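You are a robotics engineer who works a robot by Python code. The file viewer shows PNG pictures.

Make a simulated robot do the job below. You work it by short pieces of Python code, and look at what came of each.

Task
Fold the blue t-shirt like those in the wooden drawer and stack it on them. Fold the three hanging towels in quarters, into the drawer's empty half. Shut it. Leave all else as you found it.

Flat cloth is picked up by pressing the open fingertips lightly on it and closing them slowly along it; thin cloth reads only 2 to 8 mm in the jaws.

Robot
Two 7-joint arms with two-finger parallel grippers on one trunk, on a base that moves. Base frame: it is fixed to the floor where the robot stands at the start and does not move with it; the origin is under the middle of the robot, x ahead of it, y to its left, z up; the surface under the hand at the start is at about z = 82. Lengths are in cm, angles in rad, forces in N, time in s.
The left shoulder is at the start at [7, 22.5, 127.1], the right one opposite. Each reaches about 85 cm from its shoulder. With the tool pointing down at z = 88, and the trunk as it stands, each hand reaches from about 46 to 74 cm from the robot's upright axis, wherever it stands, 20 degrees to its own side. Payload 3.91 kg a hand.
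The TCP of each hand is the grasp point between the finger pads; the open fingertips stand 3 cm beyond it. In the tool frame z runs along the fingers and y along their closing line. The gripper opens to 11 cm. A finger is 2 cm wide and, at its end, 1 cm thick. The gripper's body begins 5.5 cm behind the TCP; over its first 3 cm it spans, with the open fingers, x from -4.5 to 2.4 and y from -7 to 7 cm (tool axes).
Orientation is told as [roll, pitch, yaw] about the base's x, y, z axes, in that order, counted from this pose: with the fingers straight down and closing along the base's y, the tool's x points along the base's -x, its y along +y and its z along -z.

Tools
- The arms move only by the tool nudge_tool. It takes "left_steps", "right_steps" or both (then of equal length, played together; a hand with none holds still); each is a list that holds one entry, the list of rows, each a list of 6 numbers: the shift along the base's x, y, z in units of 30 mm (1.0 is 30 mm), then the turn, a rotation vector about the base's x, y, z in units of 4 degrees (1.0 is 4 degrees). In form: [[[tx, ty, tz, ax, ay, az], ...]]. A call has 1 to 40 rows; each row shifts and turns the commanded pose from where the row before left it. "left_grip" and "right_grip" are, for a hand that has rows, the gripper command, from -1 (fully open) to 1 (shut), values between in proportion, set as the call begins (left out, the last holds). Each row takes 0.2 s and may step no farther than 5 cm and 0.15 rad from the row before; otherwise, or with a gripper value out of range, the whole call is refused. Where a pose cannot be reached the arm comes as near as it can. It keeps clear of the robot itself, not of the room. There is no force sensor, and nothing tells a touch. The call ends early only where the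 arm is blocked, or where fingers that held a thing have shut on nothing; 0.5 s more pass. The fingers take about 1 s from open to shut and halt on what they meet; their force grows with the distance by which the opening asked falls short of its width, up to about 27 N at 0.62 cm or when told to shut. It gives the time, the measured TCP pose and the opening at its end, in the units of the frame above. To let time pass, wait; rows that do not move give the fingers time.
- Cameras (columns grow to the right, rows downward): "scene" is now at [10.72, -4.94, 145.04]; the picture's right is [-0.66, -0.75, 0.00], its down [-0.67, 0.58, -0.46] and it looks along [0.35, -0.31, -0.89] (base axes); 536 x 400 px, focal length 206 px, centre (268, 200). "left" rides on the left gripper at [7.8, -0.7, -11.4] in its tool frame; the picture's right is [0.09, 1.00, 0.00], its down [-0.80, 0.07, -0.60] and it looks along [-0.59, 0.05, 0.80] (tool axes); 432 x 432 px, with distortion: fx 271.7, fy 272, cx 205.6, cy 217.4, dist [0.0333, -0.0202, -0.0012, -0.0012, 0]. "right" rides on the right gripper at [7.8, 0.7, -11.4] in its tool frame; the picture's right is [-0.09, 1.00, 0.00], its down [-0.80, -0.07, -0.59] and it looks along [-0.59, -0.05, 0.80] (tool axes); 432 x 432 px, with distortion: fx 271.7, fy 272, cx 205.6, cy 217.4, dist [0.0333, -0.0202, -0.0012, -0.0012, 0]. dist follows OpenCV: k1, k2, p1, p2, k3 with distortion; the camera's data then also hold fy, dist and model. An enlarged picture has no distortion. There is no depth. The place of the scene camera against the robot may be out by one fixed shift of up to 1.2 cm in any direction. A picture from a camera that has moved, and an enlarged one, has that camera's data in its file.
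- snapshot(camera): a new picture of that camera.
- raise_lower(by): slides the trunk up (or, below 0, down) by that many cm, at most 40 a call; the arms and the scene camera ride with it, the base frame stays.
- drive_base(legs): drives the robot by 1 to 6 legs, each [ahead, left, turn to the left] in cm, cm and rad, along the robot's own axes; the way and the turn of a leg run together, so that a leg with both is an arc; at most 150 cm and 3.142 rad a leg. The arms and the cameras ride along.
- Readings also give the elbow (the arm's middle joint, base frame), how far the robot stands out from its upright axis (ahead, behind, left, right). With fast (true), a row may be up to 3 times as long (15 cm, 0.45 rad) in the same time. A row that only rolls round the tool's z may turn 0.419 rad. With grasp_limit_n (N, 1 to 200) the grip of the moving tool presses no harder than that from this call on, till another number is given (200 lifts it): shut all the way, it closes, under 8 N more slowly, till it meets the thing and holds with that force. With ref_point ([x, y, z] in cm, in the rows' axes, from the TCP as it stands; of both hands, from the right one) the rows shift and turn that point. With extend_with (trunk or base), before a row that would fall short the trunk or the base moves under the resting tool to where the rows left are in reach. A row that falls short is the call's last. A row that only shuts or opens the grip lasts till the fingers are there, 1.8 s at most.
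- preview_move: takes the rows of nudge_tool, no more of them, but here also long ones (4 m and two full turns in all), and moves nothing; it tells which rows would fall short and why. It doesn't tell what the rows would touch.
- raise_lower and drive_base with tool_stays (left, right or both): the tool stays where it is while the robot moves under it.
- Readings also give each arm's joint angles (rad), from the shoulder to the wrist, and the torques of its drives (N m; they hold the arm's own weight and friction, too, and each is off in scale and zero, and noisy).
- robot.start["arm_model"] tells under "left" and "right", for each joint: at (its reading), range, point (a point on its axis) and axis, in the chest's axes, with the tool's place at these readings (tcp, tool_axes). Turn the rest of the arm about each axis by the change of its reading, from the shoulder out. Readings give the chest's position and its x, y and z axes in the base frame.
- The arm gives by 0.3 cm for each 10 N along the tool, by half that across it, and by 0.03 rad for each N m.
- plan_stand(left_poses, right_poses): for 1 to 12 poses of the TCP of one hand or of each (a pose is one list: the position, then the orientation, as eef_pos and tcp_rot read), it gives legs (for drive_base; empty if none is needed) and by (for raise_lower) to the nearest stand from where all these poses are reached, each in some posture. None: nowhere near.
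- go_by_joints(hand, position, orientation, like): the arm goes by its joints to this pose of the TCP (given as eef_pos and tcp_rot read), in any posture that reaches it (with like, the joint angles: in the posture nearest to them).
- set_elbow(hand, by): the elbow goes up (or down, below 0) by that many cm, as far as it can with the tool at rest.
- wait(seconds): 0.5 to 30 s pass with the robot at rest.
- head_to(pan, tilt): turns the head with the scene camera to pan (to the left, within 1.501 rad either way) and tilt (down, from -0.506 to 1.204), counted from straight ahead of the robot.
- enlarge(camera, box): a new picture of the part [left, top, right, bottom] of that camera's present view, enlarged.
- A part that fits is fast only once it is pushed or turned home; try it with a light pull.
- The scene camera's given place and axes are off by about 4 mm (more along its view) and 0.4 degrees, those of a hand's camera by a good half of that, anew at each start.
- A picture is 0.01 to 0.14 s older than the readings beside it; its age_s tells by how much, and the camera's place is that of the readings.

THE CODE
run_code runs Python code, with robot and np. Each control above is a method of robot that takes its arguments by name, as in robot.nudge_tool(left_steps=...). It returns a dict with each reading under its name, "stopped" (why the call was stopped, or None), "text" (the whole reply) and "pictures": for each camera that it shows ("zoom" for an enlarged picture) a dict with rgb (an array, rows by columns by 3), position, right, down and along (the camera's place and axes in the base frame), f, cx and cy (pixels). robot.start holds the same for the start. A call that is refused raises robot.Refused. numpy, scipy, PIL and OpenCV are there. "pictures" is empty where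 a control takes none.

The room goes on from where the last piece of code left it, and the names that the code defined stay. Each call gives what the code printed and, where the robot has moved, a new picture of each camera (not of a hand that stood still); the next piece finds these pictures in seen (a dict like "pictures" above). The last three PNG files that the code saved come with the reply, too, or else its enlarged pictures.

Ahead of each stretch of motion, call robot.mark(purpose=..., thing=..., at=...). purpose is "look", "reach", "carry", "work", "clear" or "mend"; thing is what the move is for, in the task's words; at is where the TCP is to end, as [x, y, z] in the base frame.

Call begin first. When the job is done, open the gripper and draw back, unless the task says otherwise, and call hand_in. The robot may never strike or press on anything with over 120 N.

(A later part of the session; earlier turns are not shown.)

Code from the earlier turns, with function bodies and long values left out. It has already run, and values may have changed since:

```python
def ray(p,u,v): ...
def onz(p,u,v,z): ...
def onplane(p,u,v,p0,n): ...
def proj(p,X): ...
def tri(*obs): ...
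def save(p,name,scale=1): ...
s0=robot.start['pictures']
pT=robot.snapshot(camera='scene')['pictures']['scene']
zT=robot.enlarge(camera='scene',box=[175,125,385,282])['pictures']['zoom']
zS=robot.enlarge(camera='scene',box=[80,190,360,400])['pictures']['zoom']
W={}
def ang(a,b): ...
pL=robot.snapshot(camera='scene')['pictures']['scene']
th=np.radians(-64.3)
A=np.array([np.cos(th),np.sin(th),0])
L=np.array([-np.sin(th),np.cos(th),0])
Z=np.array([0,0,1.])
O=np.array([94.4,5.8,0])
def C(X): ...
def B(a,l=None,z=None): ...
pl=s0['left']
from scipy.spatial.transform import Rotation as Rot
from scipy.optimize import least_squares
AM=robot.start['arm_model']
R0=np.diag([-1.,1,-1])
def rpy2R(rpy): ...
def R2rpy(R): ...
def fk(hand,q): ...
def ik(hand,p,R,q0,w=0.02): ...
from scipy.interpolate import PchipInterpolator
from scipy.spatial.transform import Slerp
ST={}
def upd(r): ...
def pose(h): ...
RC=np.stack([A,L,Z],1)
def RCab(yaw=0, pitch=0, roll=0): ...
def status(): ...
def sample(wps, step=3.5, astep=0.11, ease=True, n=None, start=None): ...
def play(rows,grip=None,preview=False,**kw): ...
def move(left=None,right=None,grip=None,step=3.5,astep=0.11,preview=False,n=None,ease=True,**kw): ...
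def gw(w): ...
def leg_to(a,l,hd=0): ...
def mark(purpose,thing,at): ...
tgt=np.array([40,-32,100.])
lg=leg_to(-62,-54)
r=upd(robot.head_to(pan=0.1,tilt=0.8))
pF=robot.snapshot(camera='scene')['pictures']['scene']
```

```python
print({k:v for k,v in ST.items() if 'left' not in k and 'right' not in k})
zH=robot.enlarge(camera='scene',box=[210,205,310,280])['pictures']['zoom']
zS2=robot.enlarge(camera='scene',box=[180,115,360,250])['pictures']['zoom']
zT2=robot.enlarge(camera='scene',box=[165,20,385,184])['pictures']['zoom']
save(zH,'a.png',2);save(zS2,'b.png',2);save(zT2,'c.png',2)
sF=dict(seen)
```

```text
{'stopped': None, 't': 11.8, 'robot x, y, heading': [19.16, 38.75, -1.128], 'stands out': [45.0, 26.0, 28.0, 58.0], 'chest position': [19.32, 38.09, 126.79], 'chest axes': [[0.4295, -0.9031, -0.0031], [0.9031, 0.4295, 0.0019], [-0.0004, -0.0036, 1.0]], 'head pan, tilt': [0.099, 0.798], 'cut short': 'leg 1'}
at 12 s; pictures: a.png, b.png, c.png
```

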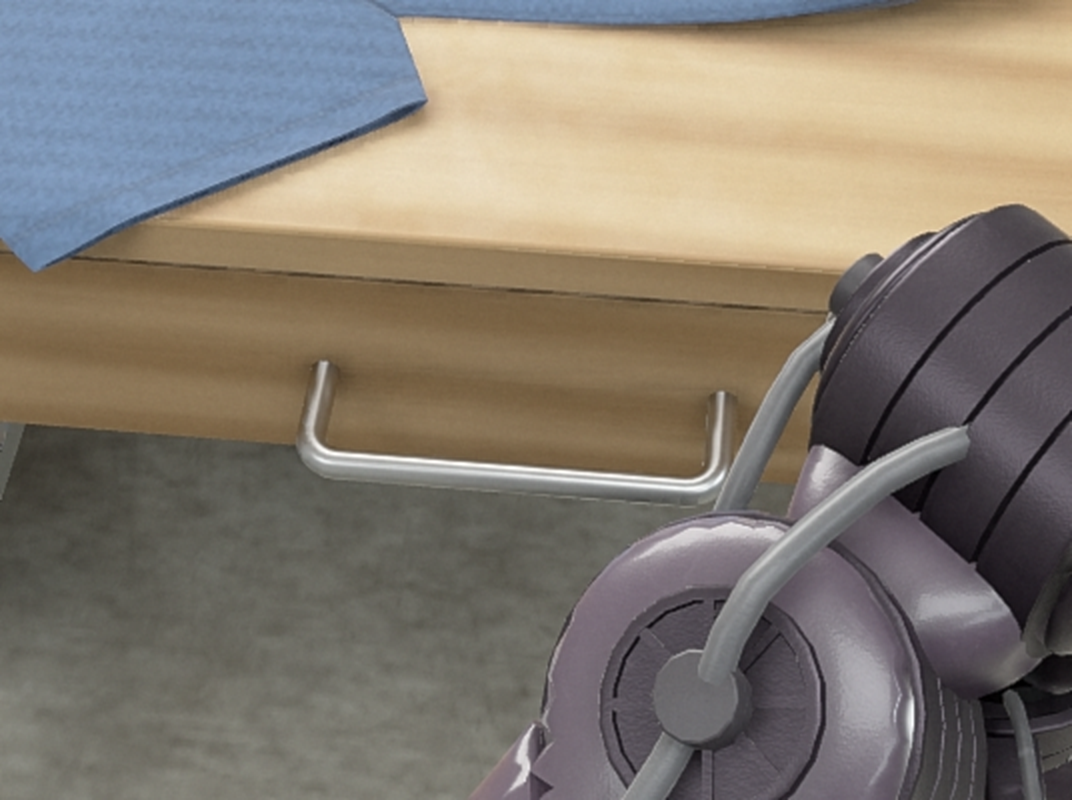

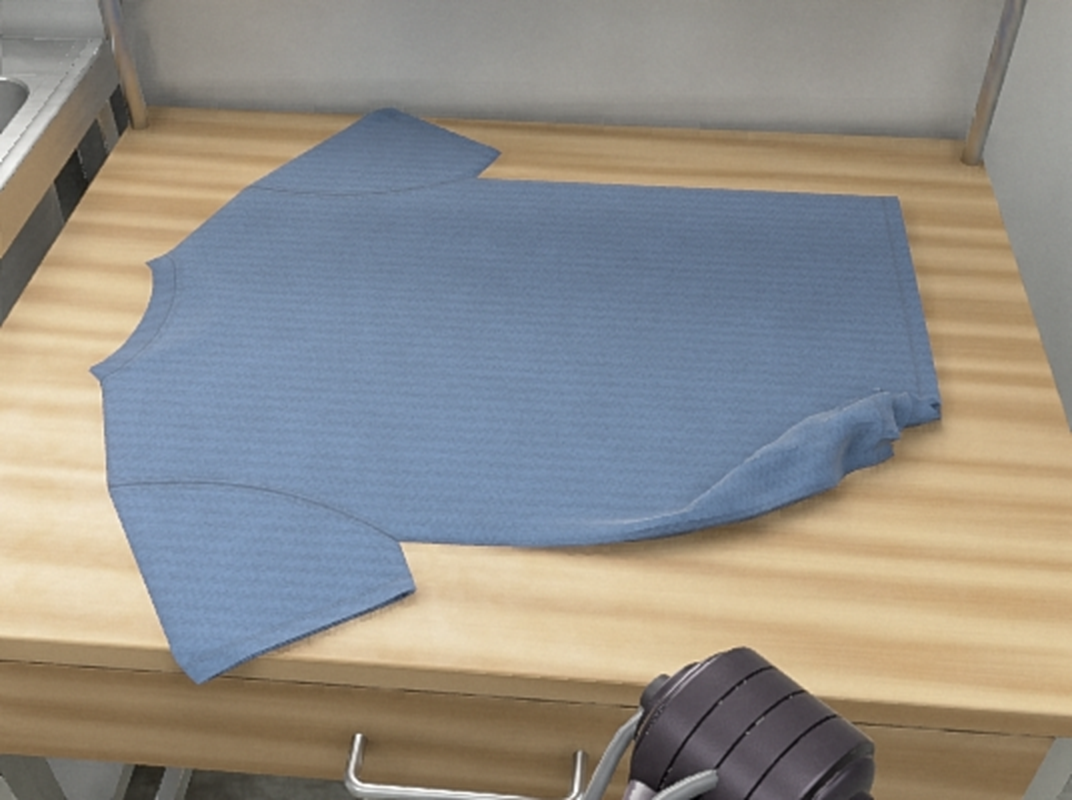

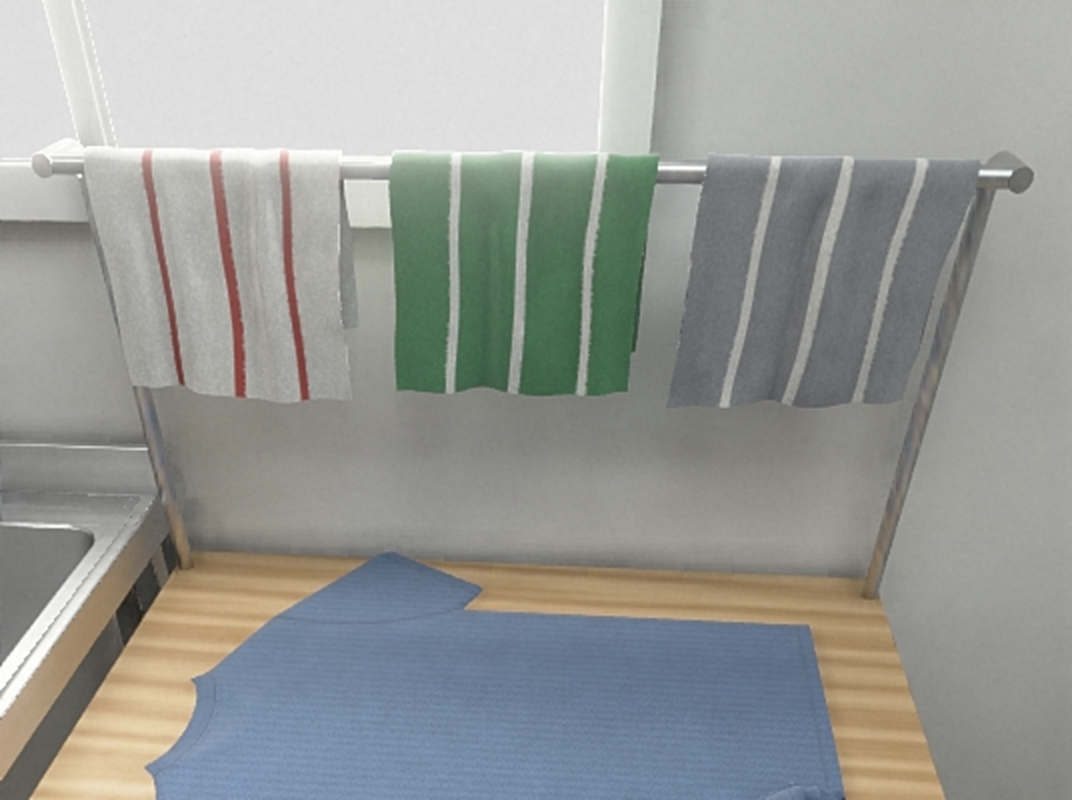

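```python
def T2(n,*obs):
    X,e=tri(*[(p,u/2,v/2) for p,u,v in obs]);print(n,C(X),np.round(e,2));return C(X)
T2('FL',(zS,43,447),(pF,298,441))
T2('neckF',(zS,424,206),(zS2,147,263))
T2('neckN',(zS,338,281),(zS2,91,370))
T2('pitN',(zS,439,485),(zS2,400,541))
T2('pitF',(zS,665,180),(zS2,478,178))
T2('slvNb',(zS,423,538),(zS2,415,591))
T2('slvNa',(zS,224,579),(zS2,197,684))
T2('slvFb',(zS,687,164),(zS2,501,152))
T2('hem2',(zS,915,474),(zS2,941,419))
T2('postL',(zT,157,478),(zT2,184,568))
T2('railcapL',(zT,42,135),(zT2,41,165))
T2('railcapR',(zT,990,231),(zT2,1022,180))
T2('w_br',(zT,289,354),(zT2,352,400))
T2('w_bl',(zT,97,318),(zT2,134,385))
T2('g_bl',(zT,331,352),(zT2,397,388))
T2('g_br',(zT,560,385),(zT2,628,391))
T2('y_bl',(zT,604,406),(zT2,667,406))
T2('y_br',(zT,877,438),(zT2,903,400))
T2('g_back_br',(zT,574,347),(zT2,637,352))
T2('w_back_br',(zT,304,289),(zT2,358,327))
T2('g_tl',(zT,329,151),(zT2,392,152))
T2('g_tr',(zT,584,172),(zT2,658,155))
T2('y_tl',(zT,636,176),(zT2,708,156))
T2('y_tr',(zT,937,207),(zT2,980,161))
T2('w_tl',(zT,76,127),(zT2,85,148))
T2('w_tr',(zT,283,143),(zT2,341,151))
T2('handleR corner',(zH,712,490),(s0['left'],275,339))
T2('handleR corner b',(zH,712,490),(sF['right'],836,376))
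T2('handleR root',(zH,722,397),(sF['right'],824,416))
for n,(u,v) in dict(FR=(751,474),FL=(298,441)).items(): print(n,C(onz(pF,u/2,v/2,82)))
for n,(u,v) in dict(hemF=(897,197),pitF=(478,178),pitN=(400,541),hem2=(941,419),corner=(893,452),BR=(985,145),BL=(140,106),edge1=(0,635),edge2=(1071,717)).items(): print(n,C(onz(zS2,u/2,v/2,82)))
for n,(u,v) in dict(rootL=(324,365),rootR=(722,397),bot=(200,436),top=(400,283)).items(): print(n,C(onplane(zH,u/2,v/2,B(0,0,0),A)))
```

```text
FL [ 0.21  0.91 80.99] [0.2 0.2]
neckF [43.64 -8.74 81.37] [0.05 0.05]
neckN [27.85 -8.97 81.57] [0.06 0.06]
pitN [ 10.77 -38.1   81.87] [0.05 0.05]
pitF [ 61.43 -37.58  81.29] [0.09 0.09]
slvNb [  6.44 -39.85  81.6 ] [0.06 0.06]
slvNa [ -2.28 -26.56  81.15] [0.23 0.23]
slvFb [ 65.04 -39.56  82.26] [0.09 0.09]
hem2 [ 27.64 -78.86  82.05] [0.09 0.09]
postL [68.73  0.31 80.93] [0.01 0.01]
railcapL [ 59.52   0.14 126.55] [0.01 0.01]
railcapR [ 58.64 -87.4  127.01] [0.03 0.03]
w_br [ 59.24 -26.82 106.73] [0.11 0.11]
w_bl [ 58.29  -4.01 107.71] [0.03 0.03]
g_bl [ 58.96 -31.79 108.05] [0.03 0.03]
g_br [ 58.57 -55.42 108.75] [0.06 0.06]
y_bl [ 58.86 -59.51 107.28] [0.02 0.02]
y_br [ 58.71 -82.55 108.71] [0.05 0.05]
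g_back_br [ 60.5  -56.03 111.8 ] [0.06 0.06]
w_back_br [ 61.67 -27.66 112.99] [0.09 0.09]
g_tl [ 59.03 -32.9  128.03] [0.06 0.06]
g_tr [ 59.9  -56.35 128.08] [0.02 0.02]
y_tl [ 60.13 -60.7  128.07] [0.06 0.06]
y_tr [ 59.08 -83.59 128.24] [0.06 0.06]
w_tl [ 59.17  -4.65 127.89] [0.07 0.07]
w_tr [ 58.91 -28.3  128.22] [0.1 0.1]
handleR corner [ -4.19 -52.06  72.5 ] [0.07 0.07]
handleR corner b [ -4.07 -52.04  72.62] [0.11 0.11]
handleR root [ -0.48 -52.16  73.32] [0.01 0.01]
FR [ -0.33 -88.69  82.  ]
FL [-0.72 -0.14 82.  ]
hemF [ 60.36 -79.25  82.  ]
pitF [ 60.09 -37.81  82.  ]
pitN [ 10.6  -38.16  82.  ]
hem2 [ 27.61 -78.92  82.  ]
corner [ 23.38 -74.68  82.  ]
BR [ 71.3  -89.51  82.  ]
BL [71.38  0.67 82.  ]
edge1 [ -0.38 -12.71  82.  ]
edge2 [ -0.4  -83.12  82.  ]
rootL [  0.   -36.23  72.55]
rootR [  0.   -52.15  72.55]
bot [  0.   -30.3   66.35]
top [  0.   -39.76  78.6 ]
at 12 s; pictures: none, as the robot has not moved
```

```python
def chest():
    return np.array(ST['chest position'],float),np.array(ST['chest axes'],float).T
def stand(a,l,hd=0,z=127):
    return B(a,l,z),RC@Rot.from_euler('z',hd,degrees=True).as_matrix()
def ikw(hand,p,R,q0=None,ch=None):
    c,Rc=ch or chest()
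    q0=ST[hand+'_joint angles'] if q0 is None else q0
    q,e,er=ik(hand,Rc.T@(p-c),Rc.T@R,q0)
    P=fk(hand,q)[2]@Rc.T+c
    return q,e,er,C(P[3])
for roll in (90,-90):
    for pitch in (60,75):
        R=RCab(0,pitch,roll)
        print(roll,pitch,'x',RC.T@R[:,0])
        for a_ in (-14,-5,-25,-35):
            print('  ',a_,*ikw('left',B(a_,-44.2,72.5),R))
for roll in (90,-90):
    R=RCab(0,65,roll);zt=R[:,2];g=B(-4.8,-44.2,72.7)
    move(left=[(g-9*zt,R),(g,R)],preview=True)
```

```text
90 60 x [-0.  1. -0.]
   -14 [ 0.76  0.41 -2.13  1.33  0.86 -0.95 -0.18] 0.00011122380769943362 3.2192109428235664e-06 [-36.18 -20.58 105.69]
   -5 [ 0.75  0.36 -1.88  1.11  0.56 -0.77 -0.1 ] 0.0002396606014155581 5.202404408481465e-06 [-35.78 -22.18 105.33]
   -25 [ 1.04 -0.01 -2.54  1.5  -1.07 -1.53  2.04] 0.5217691049832046 0.04449407030881057 [-29.98 -32.52 110.1 ]
   -35 [ 0.89  0.09 -2.54  1.63 -0.81 -1.79  1.78] 6.938745704095786e-05 7.329323959401906e-06 [-32.74 -29.59 106.56]
90 75 x [-0.  1. -0.]
   -14 [ 1.05 -0.04 -2.54  1.21 -0.69 -1.5   1.67] 1.5669029381271773 0.16435608428938345 [-29.8  -33.45 110.49]
   -5 [ 0.72  0.18 -2.17  0.8   0.89 -0.81 -0.  ] 0.0002650959352859836 5.630034067341078e-06 [-35.99 -27.2  103.74]
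   -25 [ 0.85 -0.04 -2.54  1.24 -1.23 -1.81  2.23] 0.00024639277631834875 1.534466632766074e-05 [-33.63 -33.29 105.71]
   -35 [ 0.76  0.04 -2.54  1.44 -0.84 -1.98  1.84] 0.6022023092722514 0.04769117113906169 [-35.48 -30.83 103.88]
-90 60 x [-0. -1. -0.]
   -14 [-0.25 -0.06 -0.38  1.4   0.39 -0.11  1.58] 2.6655457815186418e-05 3.293733258694146e-06 [-60.68 -33.37  97.4 ]
   -5 [ 0.02 -0.12 -0.29  1.14  0.32 -0.13  1.58] 7.210677647540646e-05 3.468760007470604e-06 [-52.57 -35.2   97.14]
   -25 [-0.53  0.04 -0.5   1.59  0.5  -0.01  1.6 ] 0.00015870719174017139 3.918103516638598e-06 [-68.59 -30.56 100.03]
   -35 [-0.67  0.21 -0.72  1.64  0.75  0.09  1.74] 0.00018138900540340004 4.19477552912072e-06 [-72.04 -25.84 102.62]
-90 75 x [-0. -1. -0.]
   -14 [-0.25 -0.13 -0.29  1.24  0.31  0.31  1.54] 4.30609814795013e-05 4.099082077993376e-06 [-60.52 -35.27  97.59]
   -5 [ 0.03 -0.18 -0.19  0.97  0.24  0.3   1.52] 6.822582122740005e-05 4.499442821792197e-06 [-52.17 -36.72  97.44]
   -25 [-0.53 -0.05 -0.4   1.42  0.41  0.41  1.59] 0.0002590877153956006 3.477969206414516e-06 [-68.42 -33.04 100.03]
   -35 [-0.69  0.07 -0.57  1.45  0.64  0.52  1.72] 0.0006018262181276695 8.810109281261686e-06 [-72.76 -29.94 102.63]
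left hand would fall short: row 19 (row 19: joint 3 at its end (1 is at the shoulder); short by 1.2 cm and 0.07 rad; another posture of the arm reaches the last pose; with extend_with the robot looks for a place from which the rows are in reach)
every row is in reach
at 12 s; pictures: scene
```

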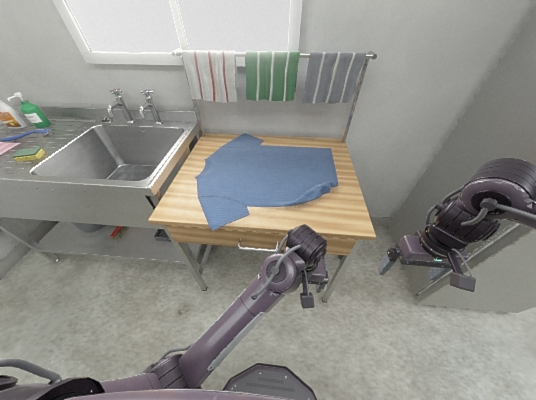

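```python
Rh=RCab(0,70,-90);zt=Rh[:,2];gH=B(-5.2,-44.2,73.0)
mark('reach','wooden drawer handle',gH)
move(left=[(gH-13*zt+np.array([0,0,1.]),Rot.from_rotvec(0.85*Rot.from_matrix(Rh@pose('left')[1].T).as_rotvec()).as_matrix()@pose('left')[1]),(gH-6*zt,Rh)],grip={'left':gw(4.5)})
status()
```

```text
left C [-10.91 -44.08  75.15] z-ax [ 0.94 -0.   -0.34] y-ax [-0.34  0.   -0.94] w 4.52 q [-0.23 -0.12 -0.28  1.37  0.3   0.08  1.51] elb [-59.89 -35.21  97.5 ]
right C [-22.28 -85.42 100.12] z-ax [-0.  0. -1.] y-ax [0. 1. 0.] w 11.02 q [ 1.88  1.24 -1.93  2.06 -1.47  0.06  2.37] elb [ -44.19 -103.81  129.6 ]
base [-62.32 -53.52] hd -0.3 chest z 126.78 t 16.8 stopped None
at 17 s; pictures: scene, left
```

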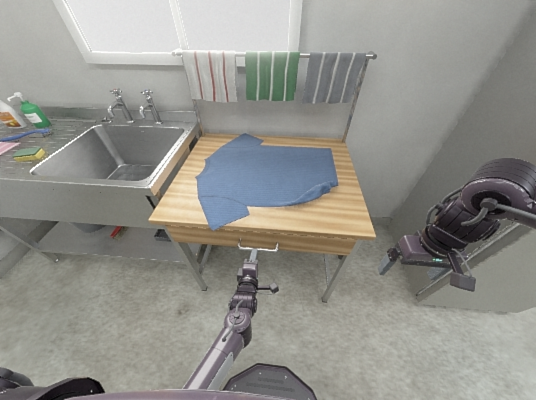

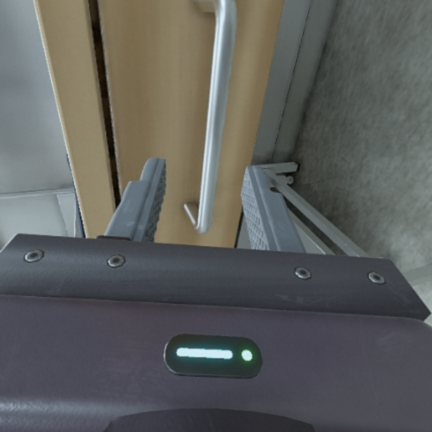

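```python
pl=seen['left']
T2('hL',(zH,312,455),(pl,406,456))
T2('hR',(zH,712,490),(pl,452,16))
T2('rootL',(zH,324,365),(pl,376,412))
```

```text
hL [ -3.81 -36.43  72.08] [0.01 0.01]
hR [ -3.89 -52.03  72.11] [0. 0.]
rootL [  0.19 -36.17  72.26] [0. 0.]
at 17 s; pictures: none, as the robot has not moved
```

```python
gH=B(-4.8,-44.2,72.5)
move(left=[(gH,Rh)],step=2.5)
play({'left':np.zeros((1,6))},grip={'left':1})
status()
mark('work','wooden drawer',gH-28*A)
move(left=[(gH-28*A,Rh)],preview=True,step=2.5)
```

```text
left C [ -4.84 -44.18  72.4 ] z-ax [ 0.94  0.   -0.34] y-ax [-0.34 -0.   -0.94] w 1.19 q [ 0.02 -0.13 -0.28  1.04  0.32  0.15  1.6 ] elb [-52.47 -35.46  97.2 ]
right C [-22.26 -85.38 100.12] z-ax [-0.  0. -1.] y-ax [0. 1. 0.] w 11.02 q [ 1.88  1.25 -1.93  2.06 -1.46  0.05  2.37] elb [ -44.19 -103.81  129.7 ]
base [-62.32 -53.51] hd -0.3 chest z 126.85 t 19.2 stopped None
every row is in reach
at 19 s; pictures: scene, left
```

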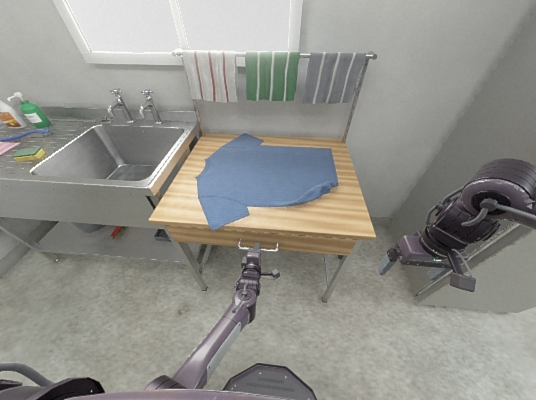

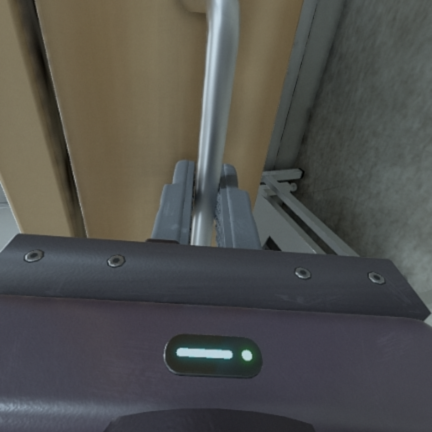

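```python
move(left=[(gH-28*A,Rh)],step=2.3)
status()
zD=robot.enlarge(camera='scene',box=[130,190,400,392])['pictures']['zoom'];save(zD,'a.png',2)
```

```text
left C [-31.66 -44.27  72.69] z-ax [ 0.94  0.   -0.33] y-ax [-0.33 -0.   -0.94] w 1.19 q [-0.72 -0.02 -0.43  1.54  0.44  0.41  1.57] elb [-73.22 -32.24 103.  ]
right C [-22.17 -85.4  100.06] z-ax [-0.  0. -1.] y-ax [0. 1. 0.] w 11.02 q [ 1.88  1.25 -1.93  2.07 -1.47  0.05  2.38] elb [ -44.32 -103.85  129.6 ]
base [-62.32 -53.51] hd -0.3 chest z 126.79 t 22.4 stopped None
at 22 s; pictures: scene, left, a.png
```

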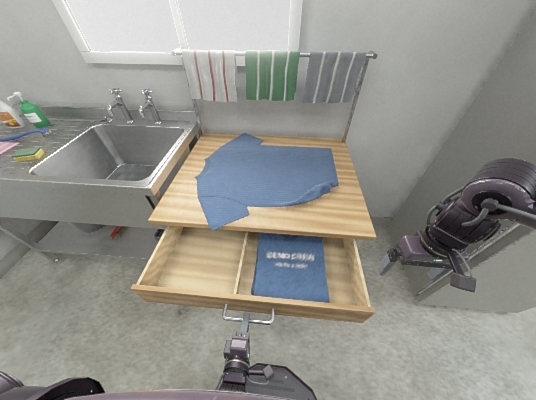

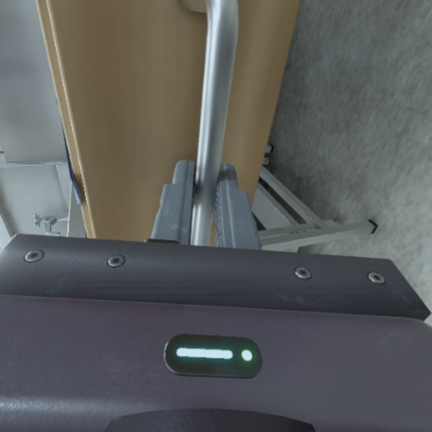

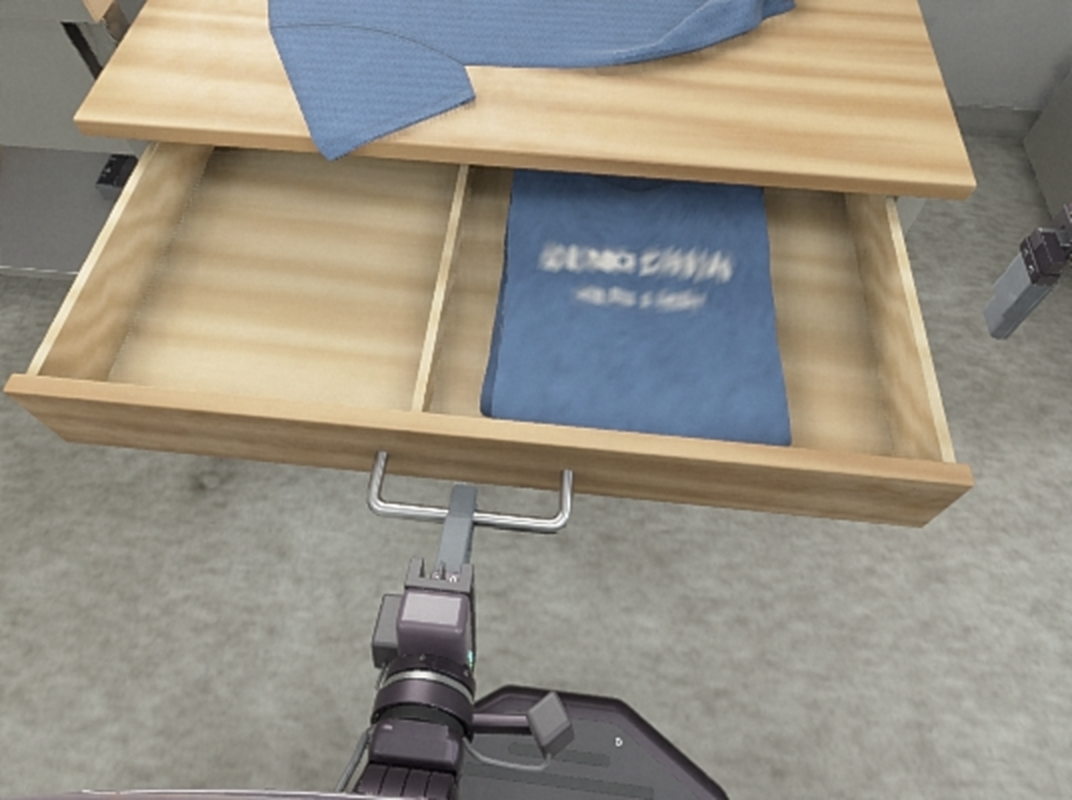

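```python
print(ST['left_joint torques'])
zD2=robot.enlarge(camera='scene',box=[235,220,350,306])['pictures']['zoom'];save(zD2,'a.png',2)
zD3=robot.enlarge(camera='scene',box=[240,262,298,305])['pictures']['zoom'];save(zD3,'b.png',2)
zD4=robot.enlarge(camera='scene',box=[252,215,328,272])['pictures']['zoom'];save(zD4,'c.png',2)
for n,(u,v,z) in dict(frontL=(10,375,78.5),frontR=(969,465,78.5),sideL=(152,143,77),sideR=(890,198,77),div1=(463,167,77),div2=(417,410,77),floorL1=(215,150,68),floorL2=(108,380,68),floorR1=(845,195,68),floorR2=(893,455,68),divf1=(469,168,68),divf2=(424,410,68)).items(): print(n,C(onz(zD,u/2,v/2,z)))
for z in (70,72,74):
  for n,(u,v) in dict(nl=(491,416),nr=(790,444),fl=(514,171),fr=(763,187)).items(): print(z,n,C(onz(zD,u/2,v/2,z)))
```

```text
[-12.09, -1.06, -4.75, 1.79, 0.0, 0.44, 0.03]
frontL [-24.59  -5.18  78.5 ]
frontR [-24.21 -83.33  78.5 ]
sideL [ 0.77 -5.66 77.  ]
sideR [  1.1  -82.62  77.  ]
div1 [  0.81 -39.21  77.  ]
div2 [-23.67 -39.47  77.  ]
floorL1 [ 6.66 -7.55 68.  ]
floorL2 [-20.67  -7.56  68.  ]
floorR1 [  7.26 -81.43  68.  ]
floorR2 [-20.45 -81.4   68.  ]
divf1 [  6.93 -38.19  68.  ]
divf2 [-20.56 -38.41  68.  ]
70 nl [-21.18 -44.95  70.  ]
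70 nr [-21.06 -71.75  70.  ]
70 fl [  5.63 -43.72  70.  ]
70 fr [  6.09 -71.74  70.  ]
72 nl [-21.87 -45.15  72.  ]
72 nr [-21.74 -71.26  72.  ]
72 fl [  4.25 -43.96  72.  ]
72 fr [  4.7  -71.25  72.  ]
74 nl [-22.55 -45.36  74.  ]
74 nr [-22.42 -70.77  74.  ]
74 fl [  2.87 -44.19  74.  ]
74 fr [  3.31 -70.76  74.  ]
at 22 s; pictures: a.png, b.png, c.png
```

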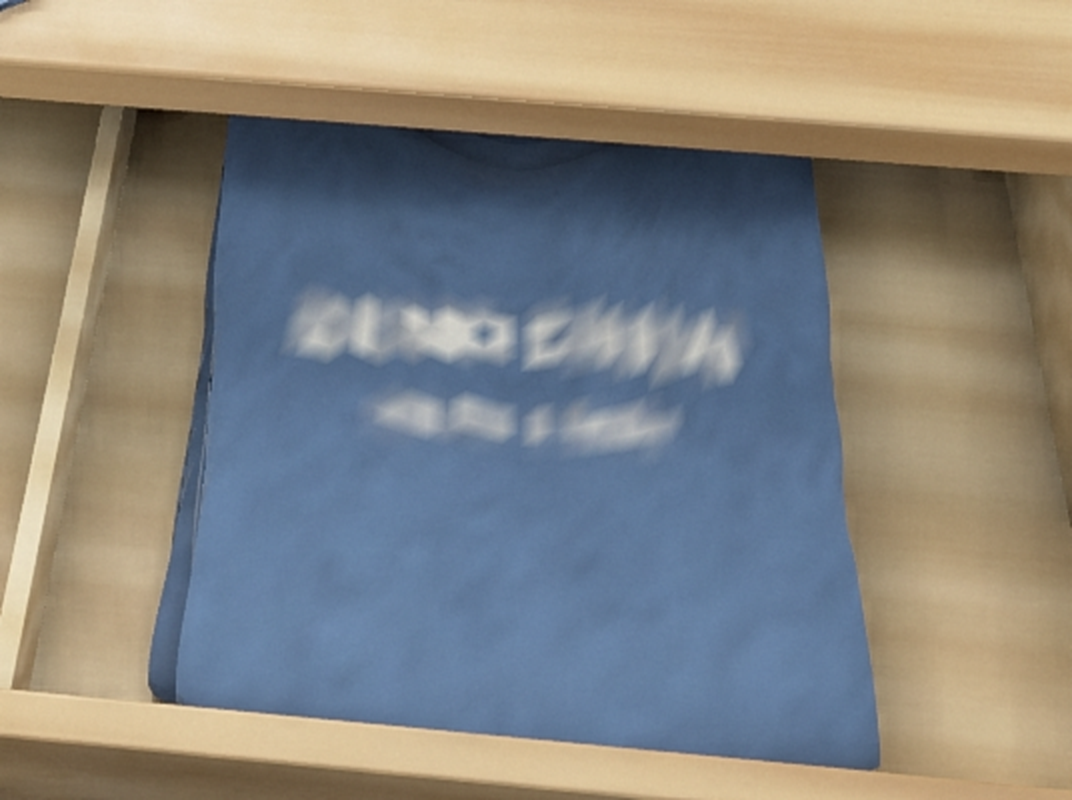

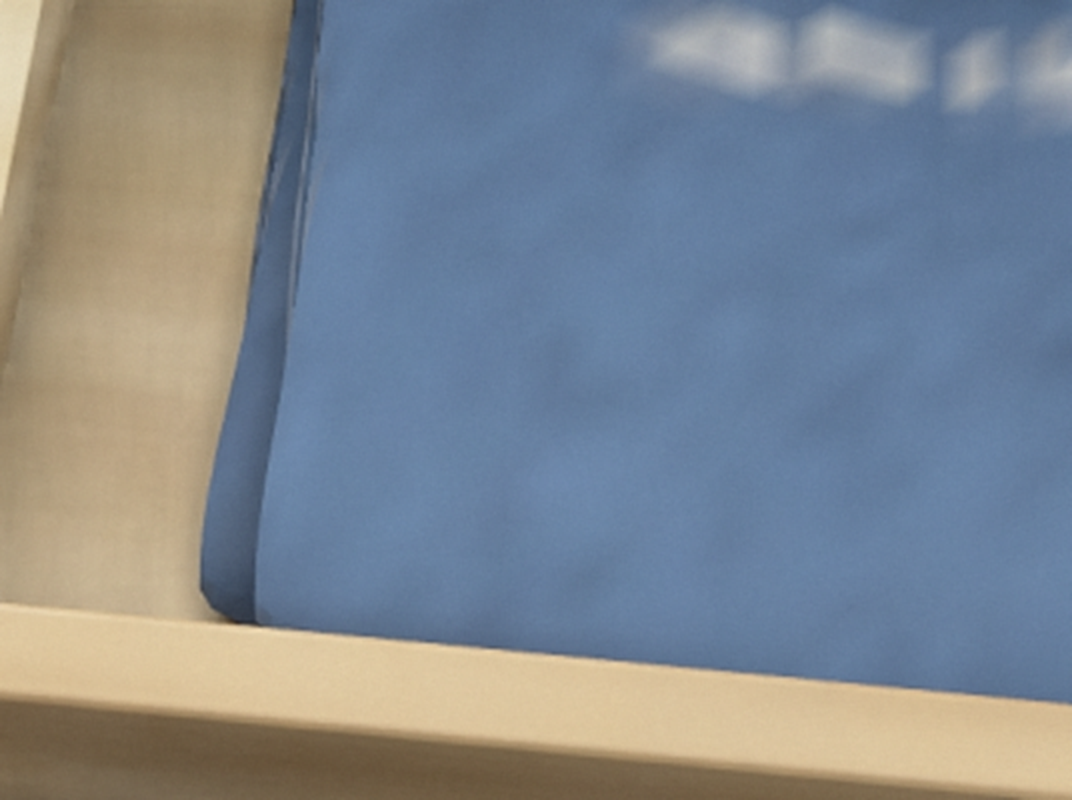

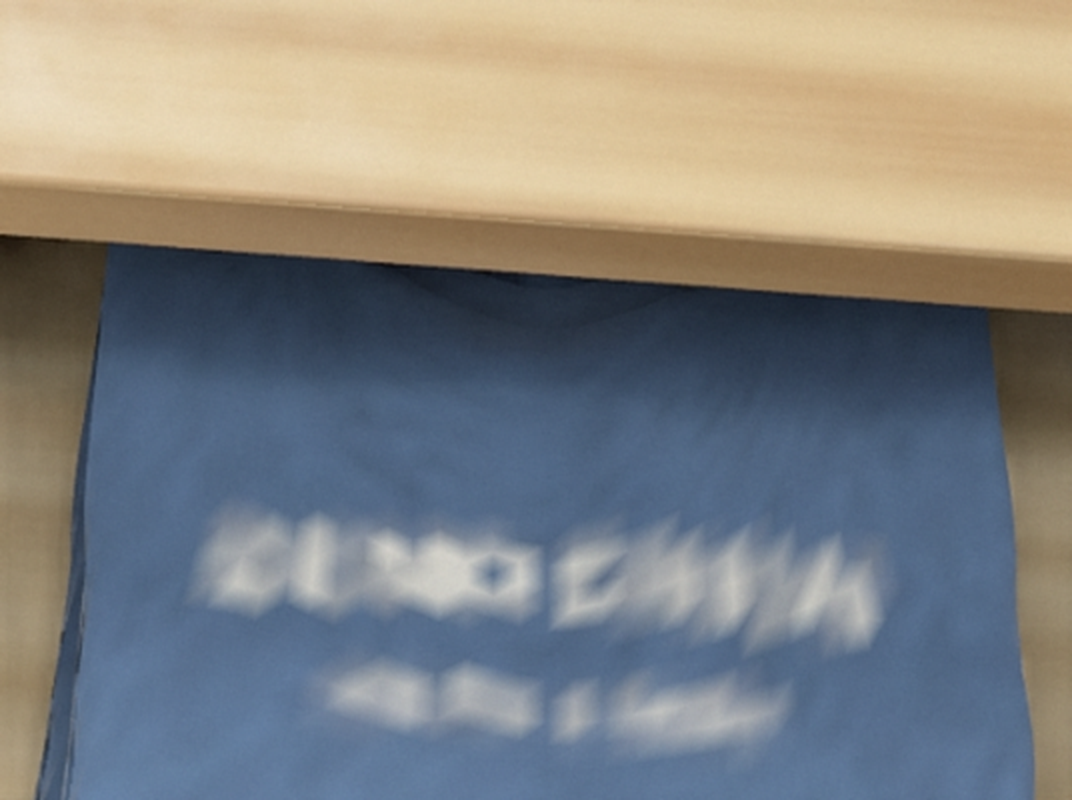

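```python
def prev_raw(hand,pts):
    p,R=pose(hand);rows=[]
    for q,Q in pts:
        Q=R if Q is None else Q
        rows.append(np.concatenate([(q-p)/3,np.degrees(Rot.from_matrix(Q@R.T).as_rotvec())/4]).tolist());p,R=q,Q
    return robot.preview_move(**{hand+'_steps':[rows]})['text']
ba,bl=C([*ST['robot x, y, heading'][:2],0])[:2]
for z in (60,72,85,100):
    for dl in (-6,):
        pts=[(B(ba+35,bl-25,z),RCab(90,0,0)),(B(ba+32,bl+dl,z),RCab(90,0,0))]+[(B(ba+32-k,bl+dl,z),None) for k in range(1,36)]
        print(z,dl,prev_raw('right',pts))
for z in (15,25,35): print(z,C(onz(zD,520/2,690/2,z))-[ba,bl,0],C(onz(zD,620/2,700/2,z))-[ba,bl,0],C(onz(zD,728/2,797/2,z))-[ba,bl,0])
```

```text
60 -6 right hand would fall short: row 33, 34, 35, 36, 37 (row 33: the arm would meet the robot's body; short by 1.0 cm and 0.0 rad; no clear posture reaches the last pose from here; it does with the base 7.1 cm ahead and 7.1 to the left; with extend_with the robot looks for a place from which the rows are in reach)
72 -6 right hand would fall short: row 33, 34, 35, 36, 37 (row 33: the arm would meet the robot's body; short by 1.1 cm and 0.0 rad; no clear posture reaches the last pose from here; it does with the base 7.1 cm ahead and 7.1 to the left; with extend_with the robot looks for a place from which the rows are in reach)
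85 -6 right hand would fall short: row 18, 19, 20, 21, 22, 23, 24, 25, 26, 27, 28, 29, 30, 31, 32, 33, 34, 35, 36, 37 (row 18: the arm would meet the robot's body; short by 1.0 cm and 0.0 rad; no clear posture reaches the last pose from here; it does with the base 7.1 cm ahead and 7.1 to the left; with extend_with the robot looks for a place from which the rows are in reach)
100 -6 right hand would fall short: row 13, 14, 15, 16, 17, 18, 19, 20, 21, 22, 23, 24, 25, 26, 27, 28, 29, 30, 31, 32, 33, 34, 35, 36, 37 (row 13: joint 4, 5 at its end (1 is at the shoulder); short by 1.1 cm and 0.0 rad; no clear posture reaches the last pose from here; it does with the base 7.1 cm ahead and 7.1 to the left and the trunk moved by 15.0; with extend_with the robot looks for a place from which the rows are in reach)
15 [26.97  5.68 15.  ] [27.18 -7.03 15.  ] [ 19.4  -20.09  15.  ]
25 [26.06  5.3  25.  ] [26.25 -6.44 25.  ] [ 19.06 -18.52  25.  ]
35 [25.15  4.93 35.  ] [25.32 -5.85 35.  ] [ 18.72 -16.94  35.  ]
at 22 s; pictures: scene
```

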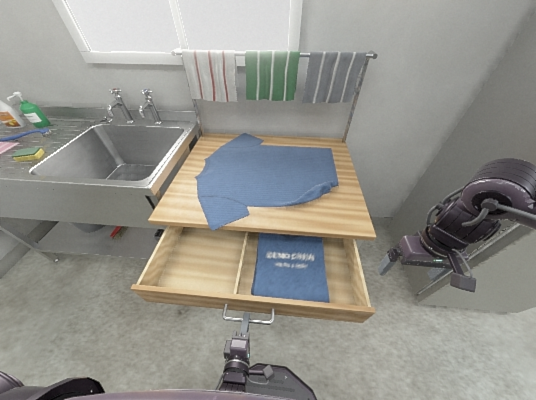

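```python
p,R=pose('left')
mark('work','wooden drawer',p-2*A)
play({'left':np.tile(np.concatenate([-0.5*A/3,[0,0,0]]),(3,1))})
status();print(ST['left_joint torques'])
```

```text
left C [-33.13 -44.27  72.69] z-ax [ 0.94  0.   -0.33] y-ax [-0.33 -0.   -0.94] w 1.19 q [-0.75 -0.01 -0.43  1.55  0.44  0.44  1.57] elb [-73.94 -32.11 103.6 ]
right C [-22.16 -85.42 100.06] z-ax [-0.  0. -1.] y-ax [0.01 1.   0.  ] w 11.02 q [ 1.88  1.25 -1.93  2.07 -1.47  0.05  2.38] elb [ -44.32 -103.85  129.6 ]
base [-62.32 -53.51] hd -0.3 chest z 126.79 t 23.4 stopped None
[-13.12, -0.15, -4.76, 1.2, 0.07, 0.32, 0.06]
at 23 s; pictures: scene, left
```

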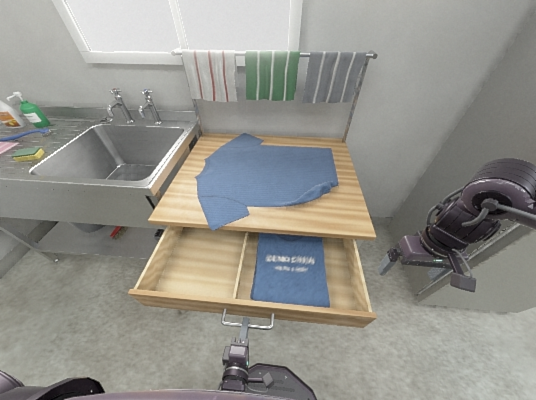

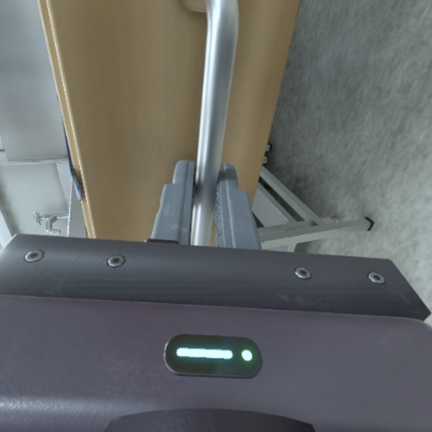

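```python
p,R=pose('left')
rows={'left':np.tile(np.concatenate([-1.25*A/3,[0,0,0]]),(8,1))}
t=play(rows,preview=True)['text']
if 'every row' in t:
    mark('work','wooden drawer',p-10*A)
    play(rows)
    status();print(ST['left_joint torques'])
    zD=robot.enlarge(camera='scene',box=[120,190,400,399])['pictures']['zoom'];save(zD,'a.png',2)
    zD2=robot.enlarge(camera='scene',box=[215,222,375,342])['pictures']['zoom'];save(zD2,'b.png',2)
```

```text
left hand would fall short: row 5, 6, 7, 8 (row 5: the arm would meet the robot's body; short by 1.2 cm and 0.0 rad; the last pose is in reach with the trunk moved by 15.0 cm; with extend_with the robot looks for a place from which the rows are in reach)
at 23 s; pictures: scene
```

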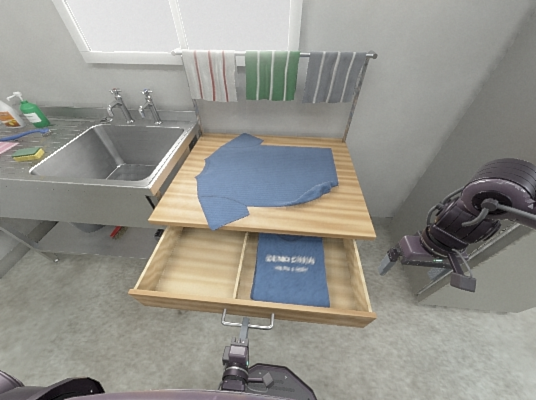

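```python
p,R=pose('left')
mark('work','wooden drawer',p-8*A)
r=upd(robot.drive_base(legs=[[-8,0,0]]))
status();print(ST['left_joint torques'],r['text'][-60:])
zD=robot.enlarge(camera='scene',box=[130,180,400,382])['pictures']['zoom'];save(zD,'a.png',2)
zD2=robot.enlarge(camera='scene',box=[215,205,375,325])['pictures']['zoom'];save(zD2,'b.png',2)
```

```text
left C [-42.5  -44.29  72.89] z-ax [ 0.94  0.   -0.33] y-ax [-0.33 -0.   -0.94] w 1.19 q [-0.77 -0.01 -0.44  1.55  0.44  0.45  1.57] elb [-82.66 -32.02 104.  ]
right C [-30.5  -85.3  100.14] z-ax [ 0.  0. -1.] y-ax [0. 1. 0.] w 11.02 q [ 1.88  1.24 -1.93  2.06 -1.46  0.06  2.37] elb [ -52.11 -103.66  129.6 ]
base [-70.3  -53.09] hd -0.6 chest z 126.8 t 24.9 stopped None
[-3.77, -2.09, -1.61, 3.37, -0.02, -0.53, 0.01] 15], [-0.0013, -0.0009, 1.0]]
head pan, tilt: [0.099, 0.798]
at 25 s; pictures: scene, right, left, a.png, b.png
```

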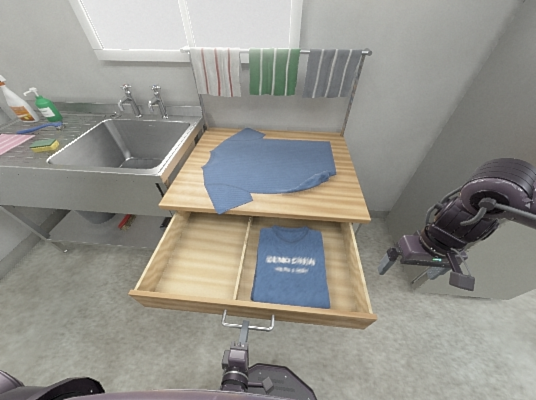

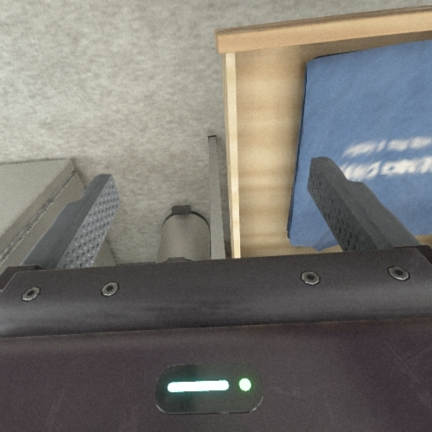

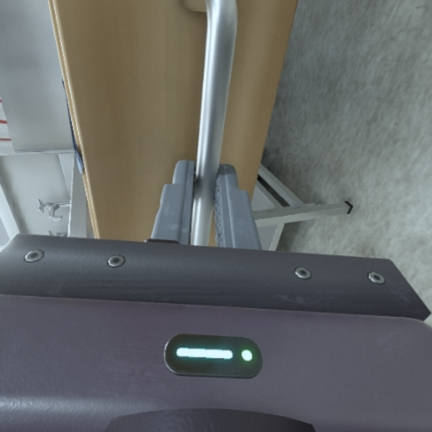

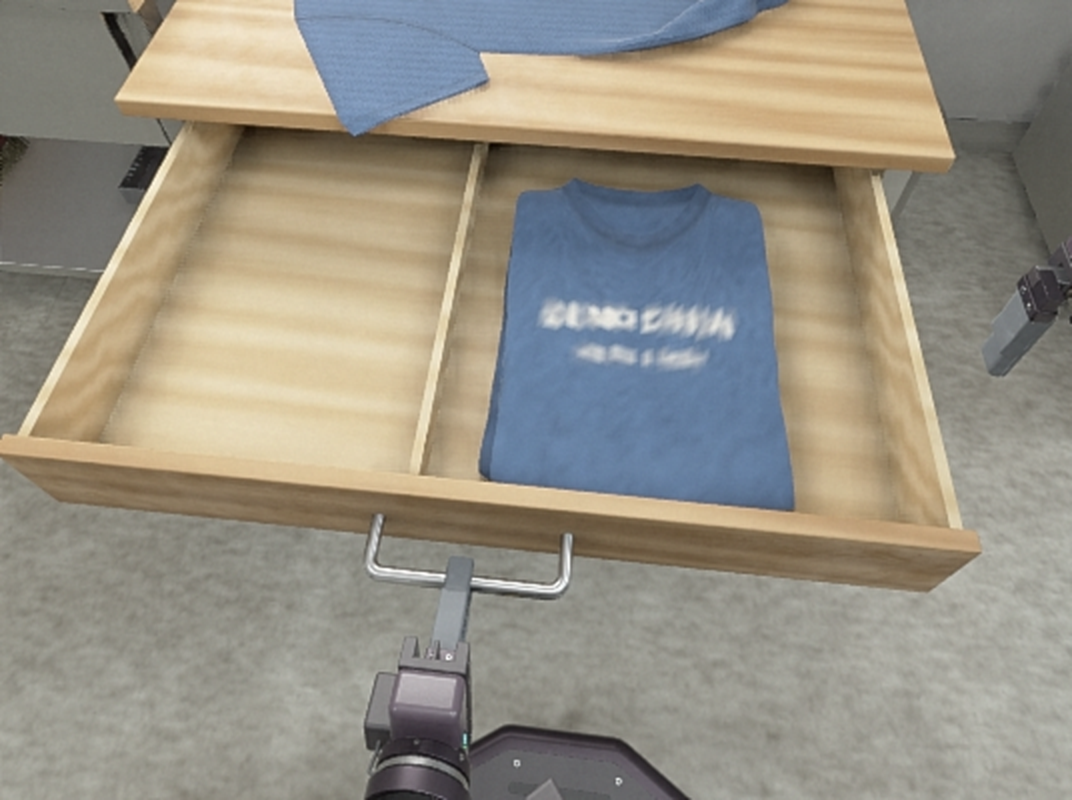

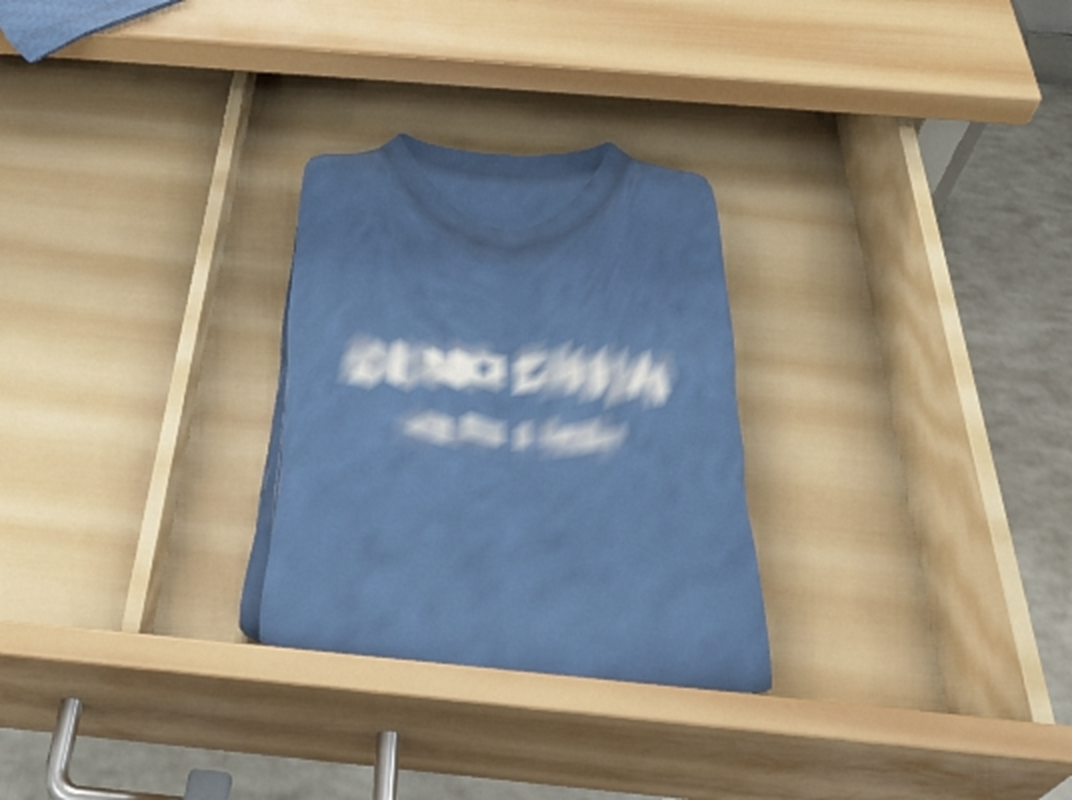

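```python
pr=seen['right'];sD=dict(seen)
zr=robot.enlarge(camera='right',box=[200,0,432,270])['pictures']['zoom'];save(zr,'a.png',2)
print(zr['rgb'].shape)
for z in (71,73):
  for n,(u,v) in dict(nl=(259,640),nr=(771,688),fl=(308,158),fr=(708,177),neckL=(402,134),neckR=(611,143),neckbot=(505,248),midL=(285,400),midR=(742,430)).items(): print(z,n,C(onz(zD2,u/2,v/2,z)))
```

```text
(432, 432, 3)
71 nl [-31.93 -45.16  71.  ]
71 nr [-31.71 -71.62  71.  ]
71 fl [ -0.82 -43.97  71.  ]
71 fr [  0.19 -71.01  71.  ]
71 neckL [  1.83 -50.2   71.  ]
71 neckR [  2.43 -64.59  71.  ]
71 neckbot [ -6.71 -57.5   71.  ]
71 midL [-18.47 -44.74  71.  ]
71 midR [-17.77 -71.51  71.  ]
73 nl [-32.56 -45.36  73.  ]
73 nr [-32.35 -71.12  73.  ]
73 fl [ -2.28 -44.2   73.  ]
73 fr [ -1.29 -70.53  73.  ]
73 neckL [  0.31 -50.27  73.  ]
73 neckR [  0.89 -64.28  73.  ]
73 neckbot [ -8.01 -57.38  73.  ]
73 midL [-19.46 -44.95  73.  ]
73 midR [-18.78 -71.02  73.  ]
at 25 s; pictures: a.png
```

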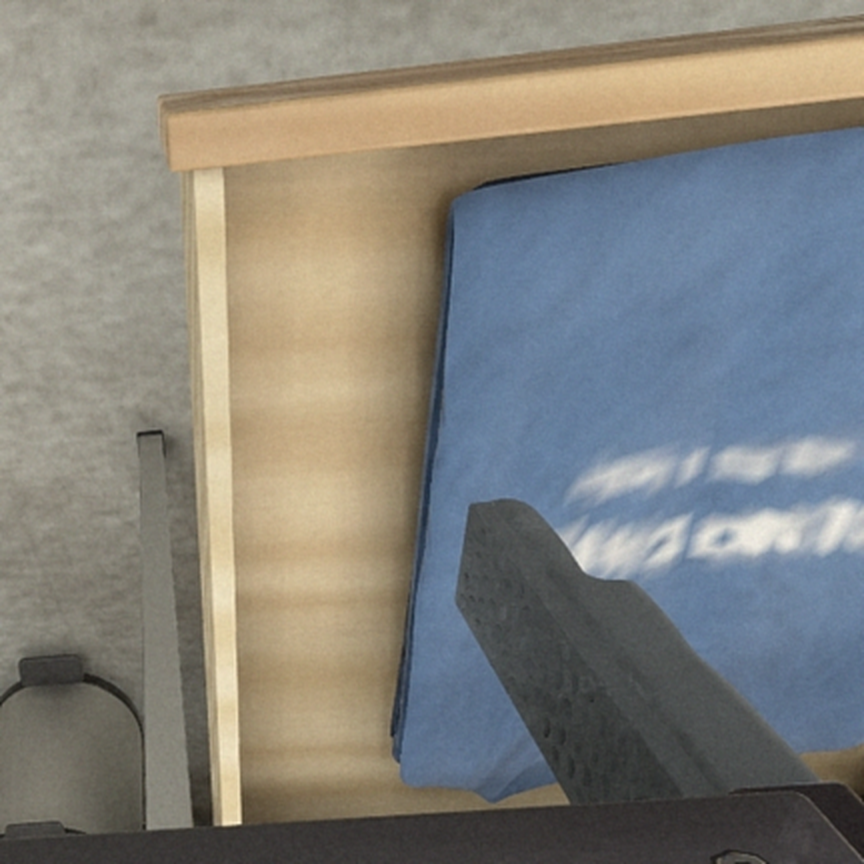

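```python
T2('nr',(zD2,769,684),(zr,458,200))
T2('fr',(zD2,708,177),(zr,404,781))
T2('neckR',(zD2,611,143),(zr,493,802))
T2('front top inner R',(zD,977,533),(zr,169,171))
T2('front top outer R',(zD,981,552),(zr,166,114))
T2('side top',(zD,954,528),(zr,207,170))
for z in (67,68,69): print(z,C(onz(zr,228/2,192/2,z)),C(onz(zD2,945/2,700/2,z)),C(onz(zD,103/2,440/2,z)),C(onz(zD,245/2,130/2,z)))
# how near may the column come
ba,bl=C([*ST['robot x, y, heading'][:2],0])[:2]
for z,dl in ((45,0),(62,0),(62,-14),(70,-3)):
    pts=[(B(ba+32,bl-30,z),RCab(90,0,0)),(B(ba+22,bl+dl,z),RCab(90,0,0))]+[(B(ba+22-k,bl+dl,z),None) for k in range(1,36)]
    t=prev_raw('right',pts);print(z,dl,t[t.find('('):][:110])
```

```text
nr [-31.69 -71.6   70.93] [0.19 0.19]
fr [ -0.19 -70.88  71.35] [0.1 0.1]
neckR [  2.88 -64.68  70.43] [0.01 0.01]
front top inner R [-34.62 -83.52  78.33] [0.09 0.09]
front top outer R [-36.07 -83.46  78.47] [0.21 0.21]
side top [-34.34 -82.18  77.66] [0.22 0.22]
67 [-32.48 -80.62  67.  ] [-30.13 -81.83  67.  ] [-30.7   -7.22  67.  ] [ 8.65 -6.9  67.  ]
68 [-32.61 -80.71  68.  ] [-30.45 -81.46  68.  ] [-31.02  -7.79  68.  ] [ 7.84 -7.47 68.  ]
69 [-32.74 -80.8   69.  ] [-30.78 -81.1   69.  ] [-31.34  -8.36  69.  ] [ 7.03 -8.04 69.  ]
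45 0 (row 1: joint 3 at its end (1 is at the shoulder); short by 2.2 cm and 0.07 rad; no clear posture reaches the 
62 0 (row 2: the arm would meet the other arm; short by 0.8 cm and 0.0 rad; no clear posture reaches the last pose 
62 -14 h
70 -3 (row 23: the arm would meet the robot's body; short by 0.5 cm and 0.0 rad; no clear posture reaches the last p
at 25 s; pictures: scene
```

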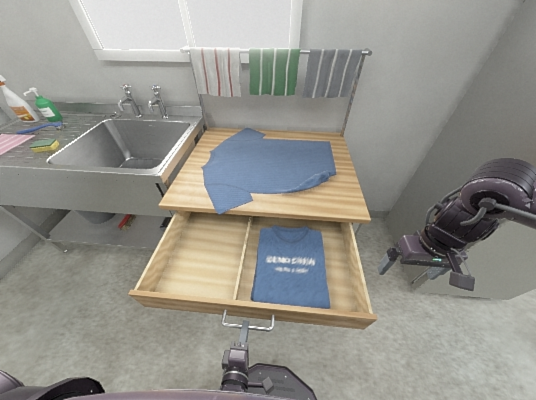

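```python
mark('work','wooden drawer',B(-4.8,-44.2,72.5))
r=upd(robot.drive_base(legs=[[28.5,0.3,0.0]]))
status();print(ST['left_joint torques'])
```

```text
left C [-14.2  -44.17  72.89] z-ax [ 0.94 -0.   -0.34] y-ax [-0.34 -0.   -0.94] w 1.19 q [-0.78 -0.01 -0.44  1.56  0.45  0.45  1.57] elb [-54.   -31.72 104.2 ]
right C [ -1.8  -85.21 100.22] z-ax [ 0.  0. -1.] y-ax [0.01 1.   0.  ] w 11.02 q [ 1.88  1.24 -1.93  2.05 -1.46  0.06  2.37] elb [ -23.3  -103.54  129.6 ]
base [-41.5  -53.13] hd -0.3 chest z 126.78 t 35.3 stopped None
[2.06, -3.63, -1.86, 8.89, -0.3, 1.43, 0.06]
at 35 s; pictures: scene, right, left
```

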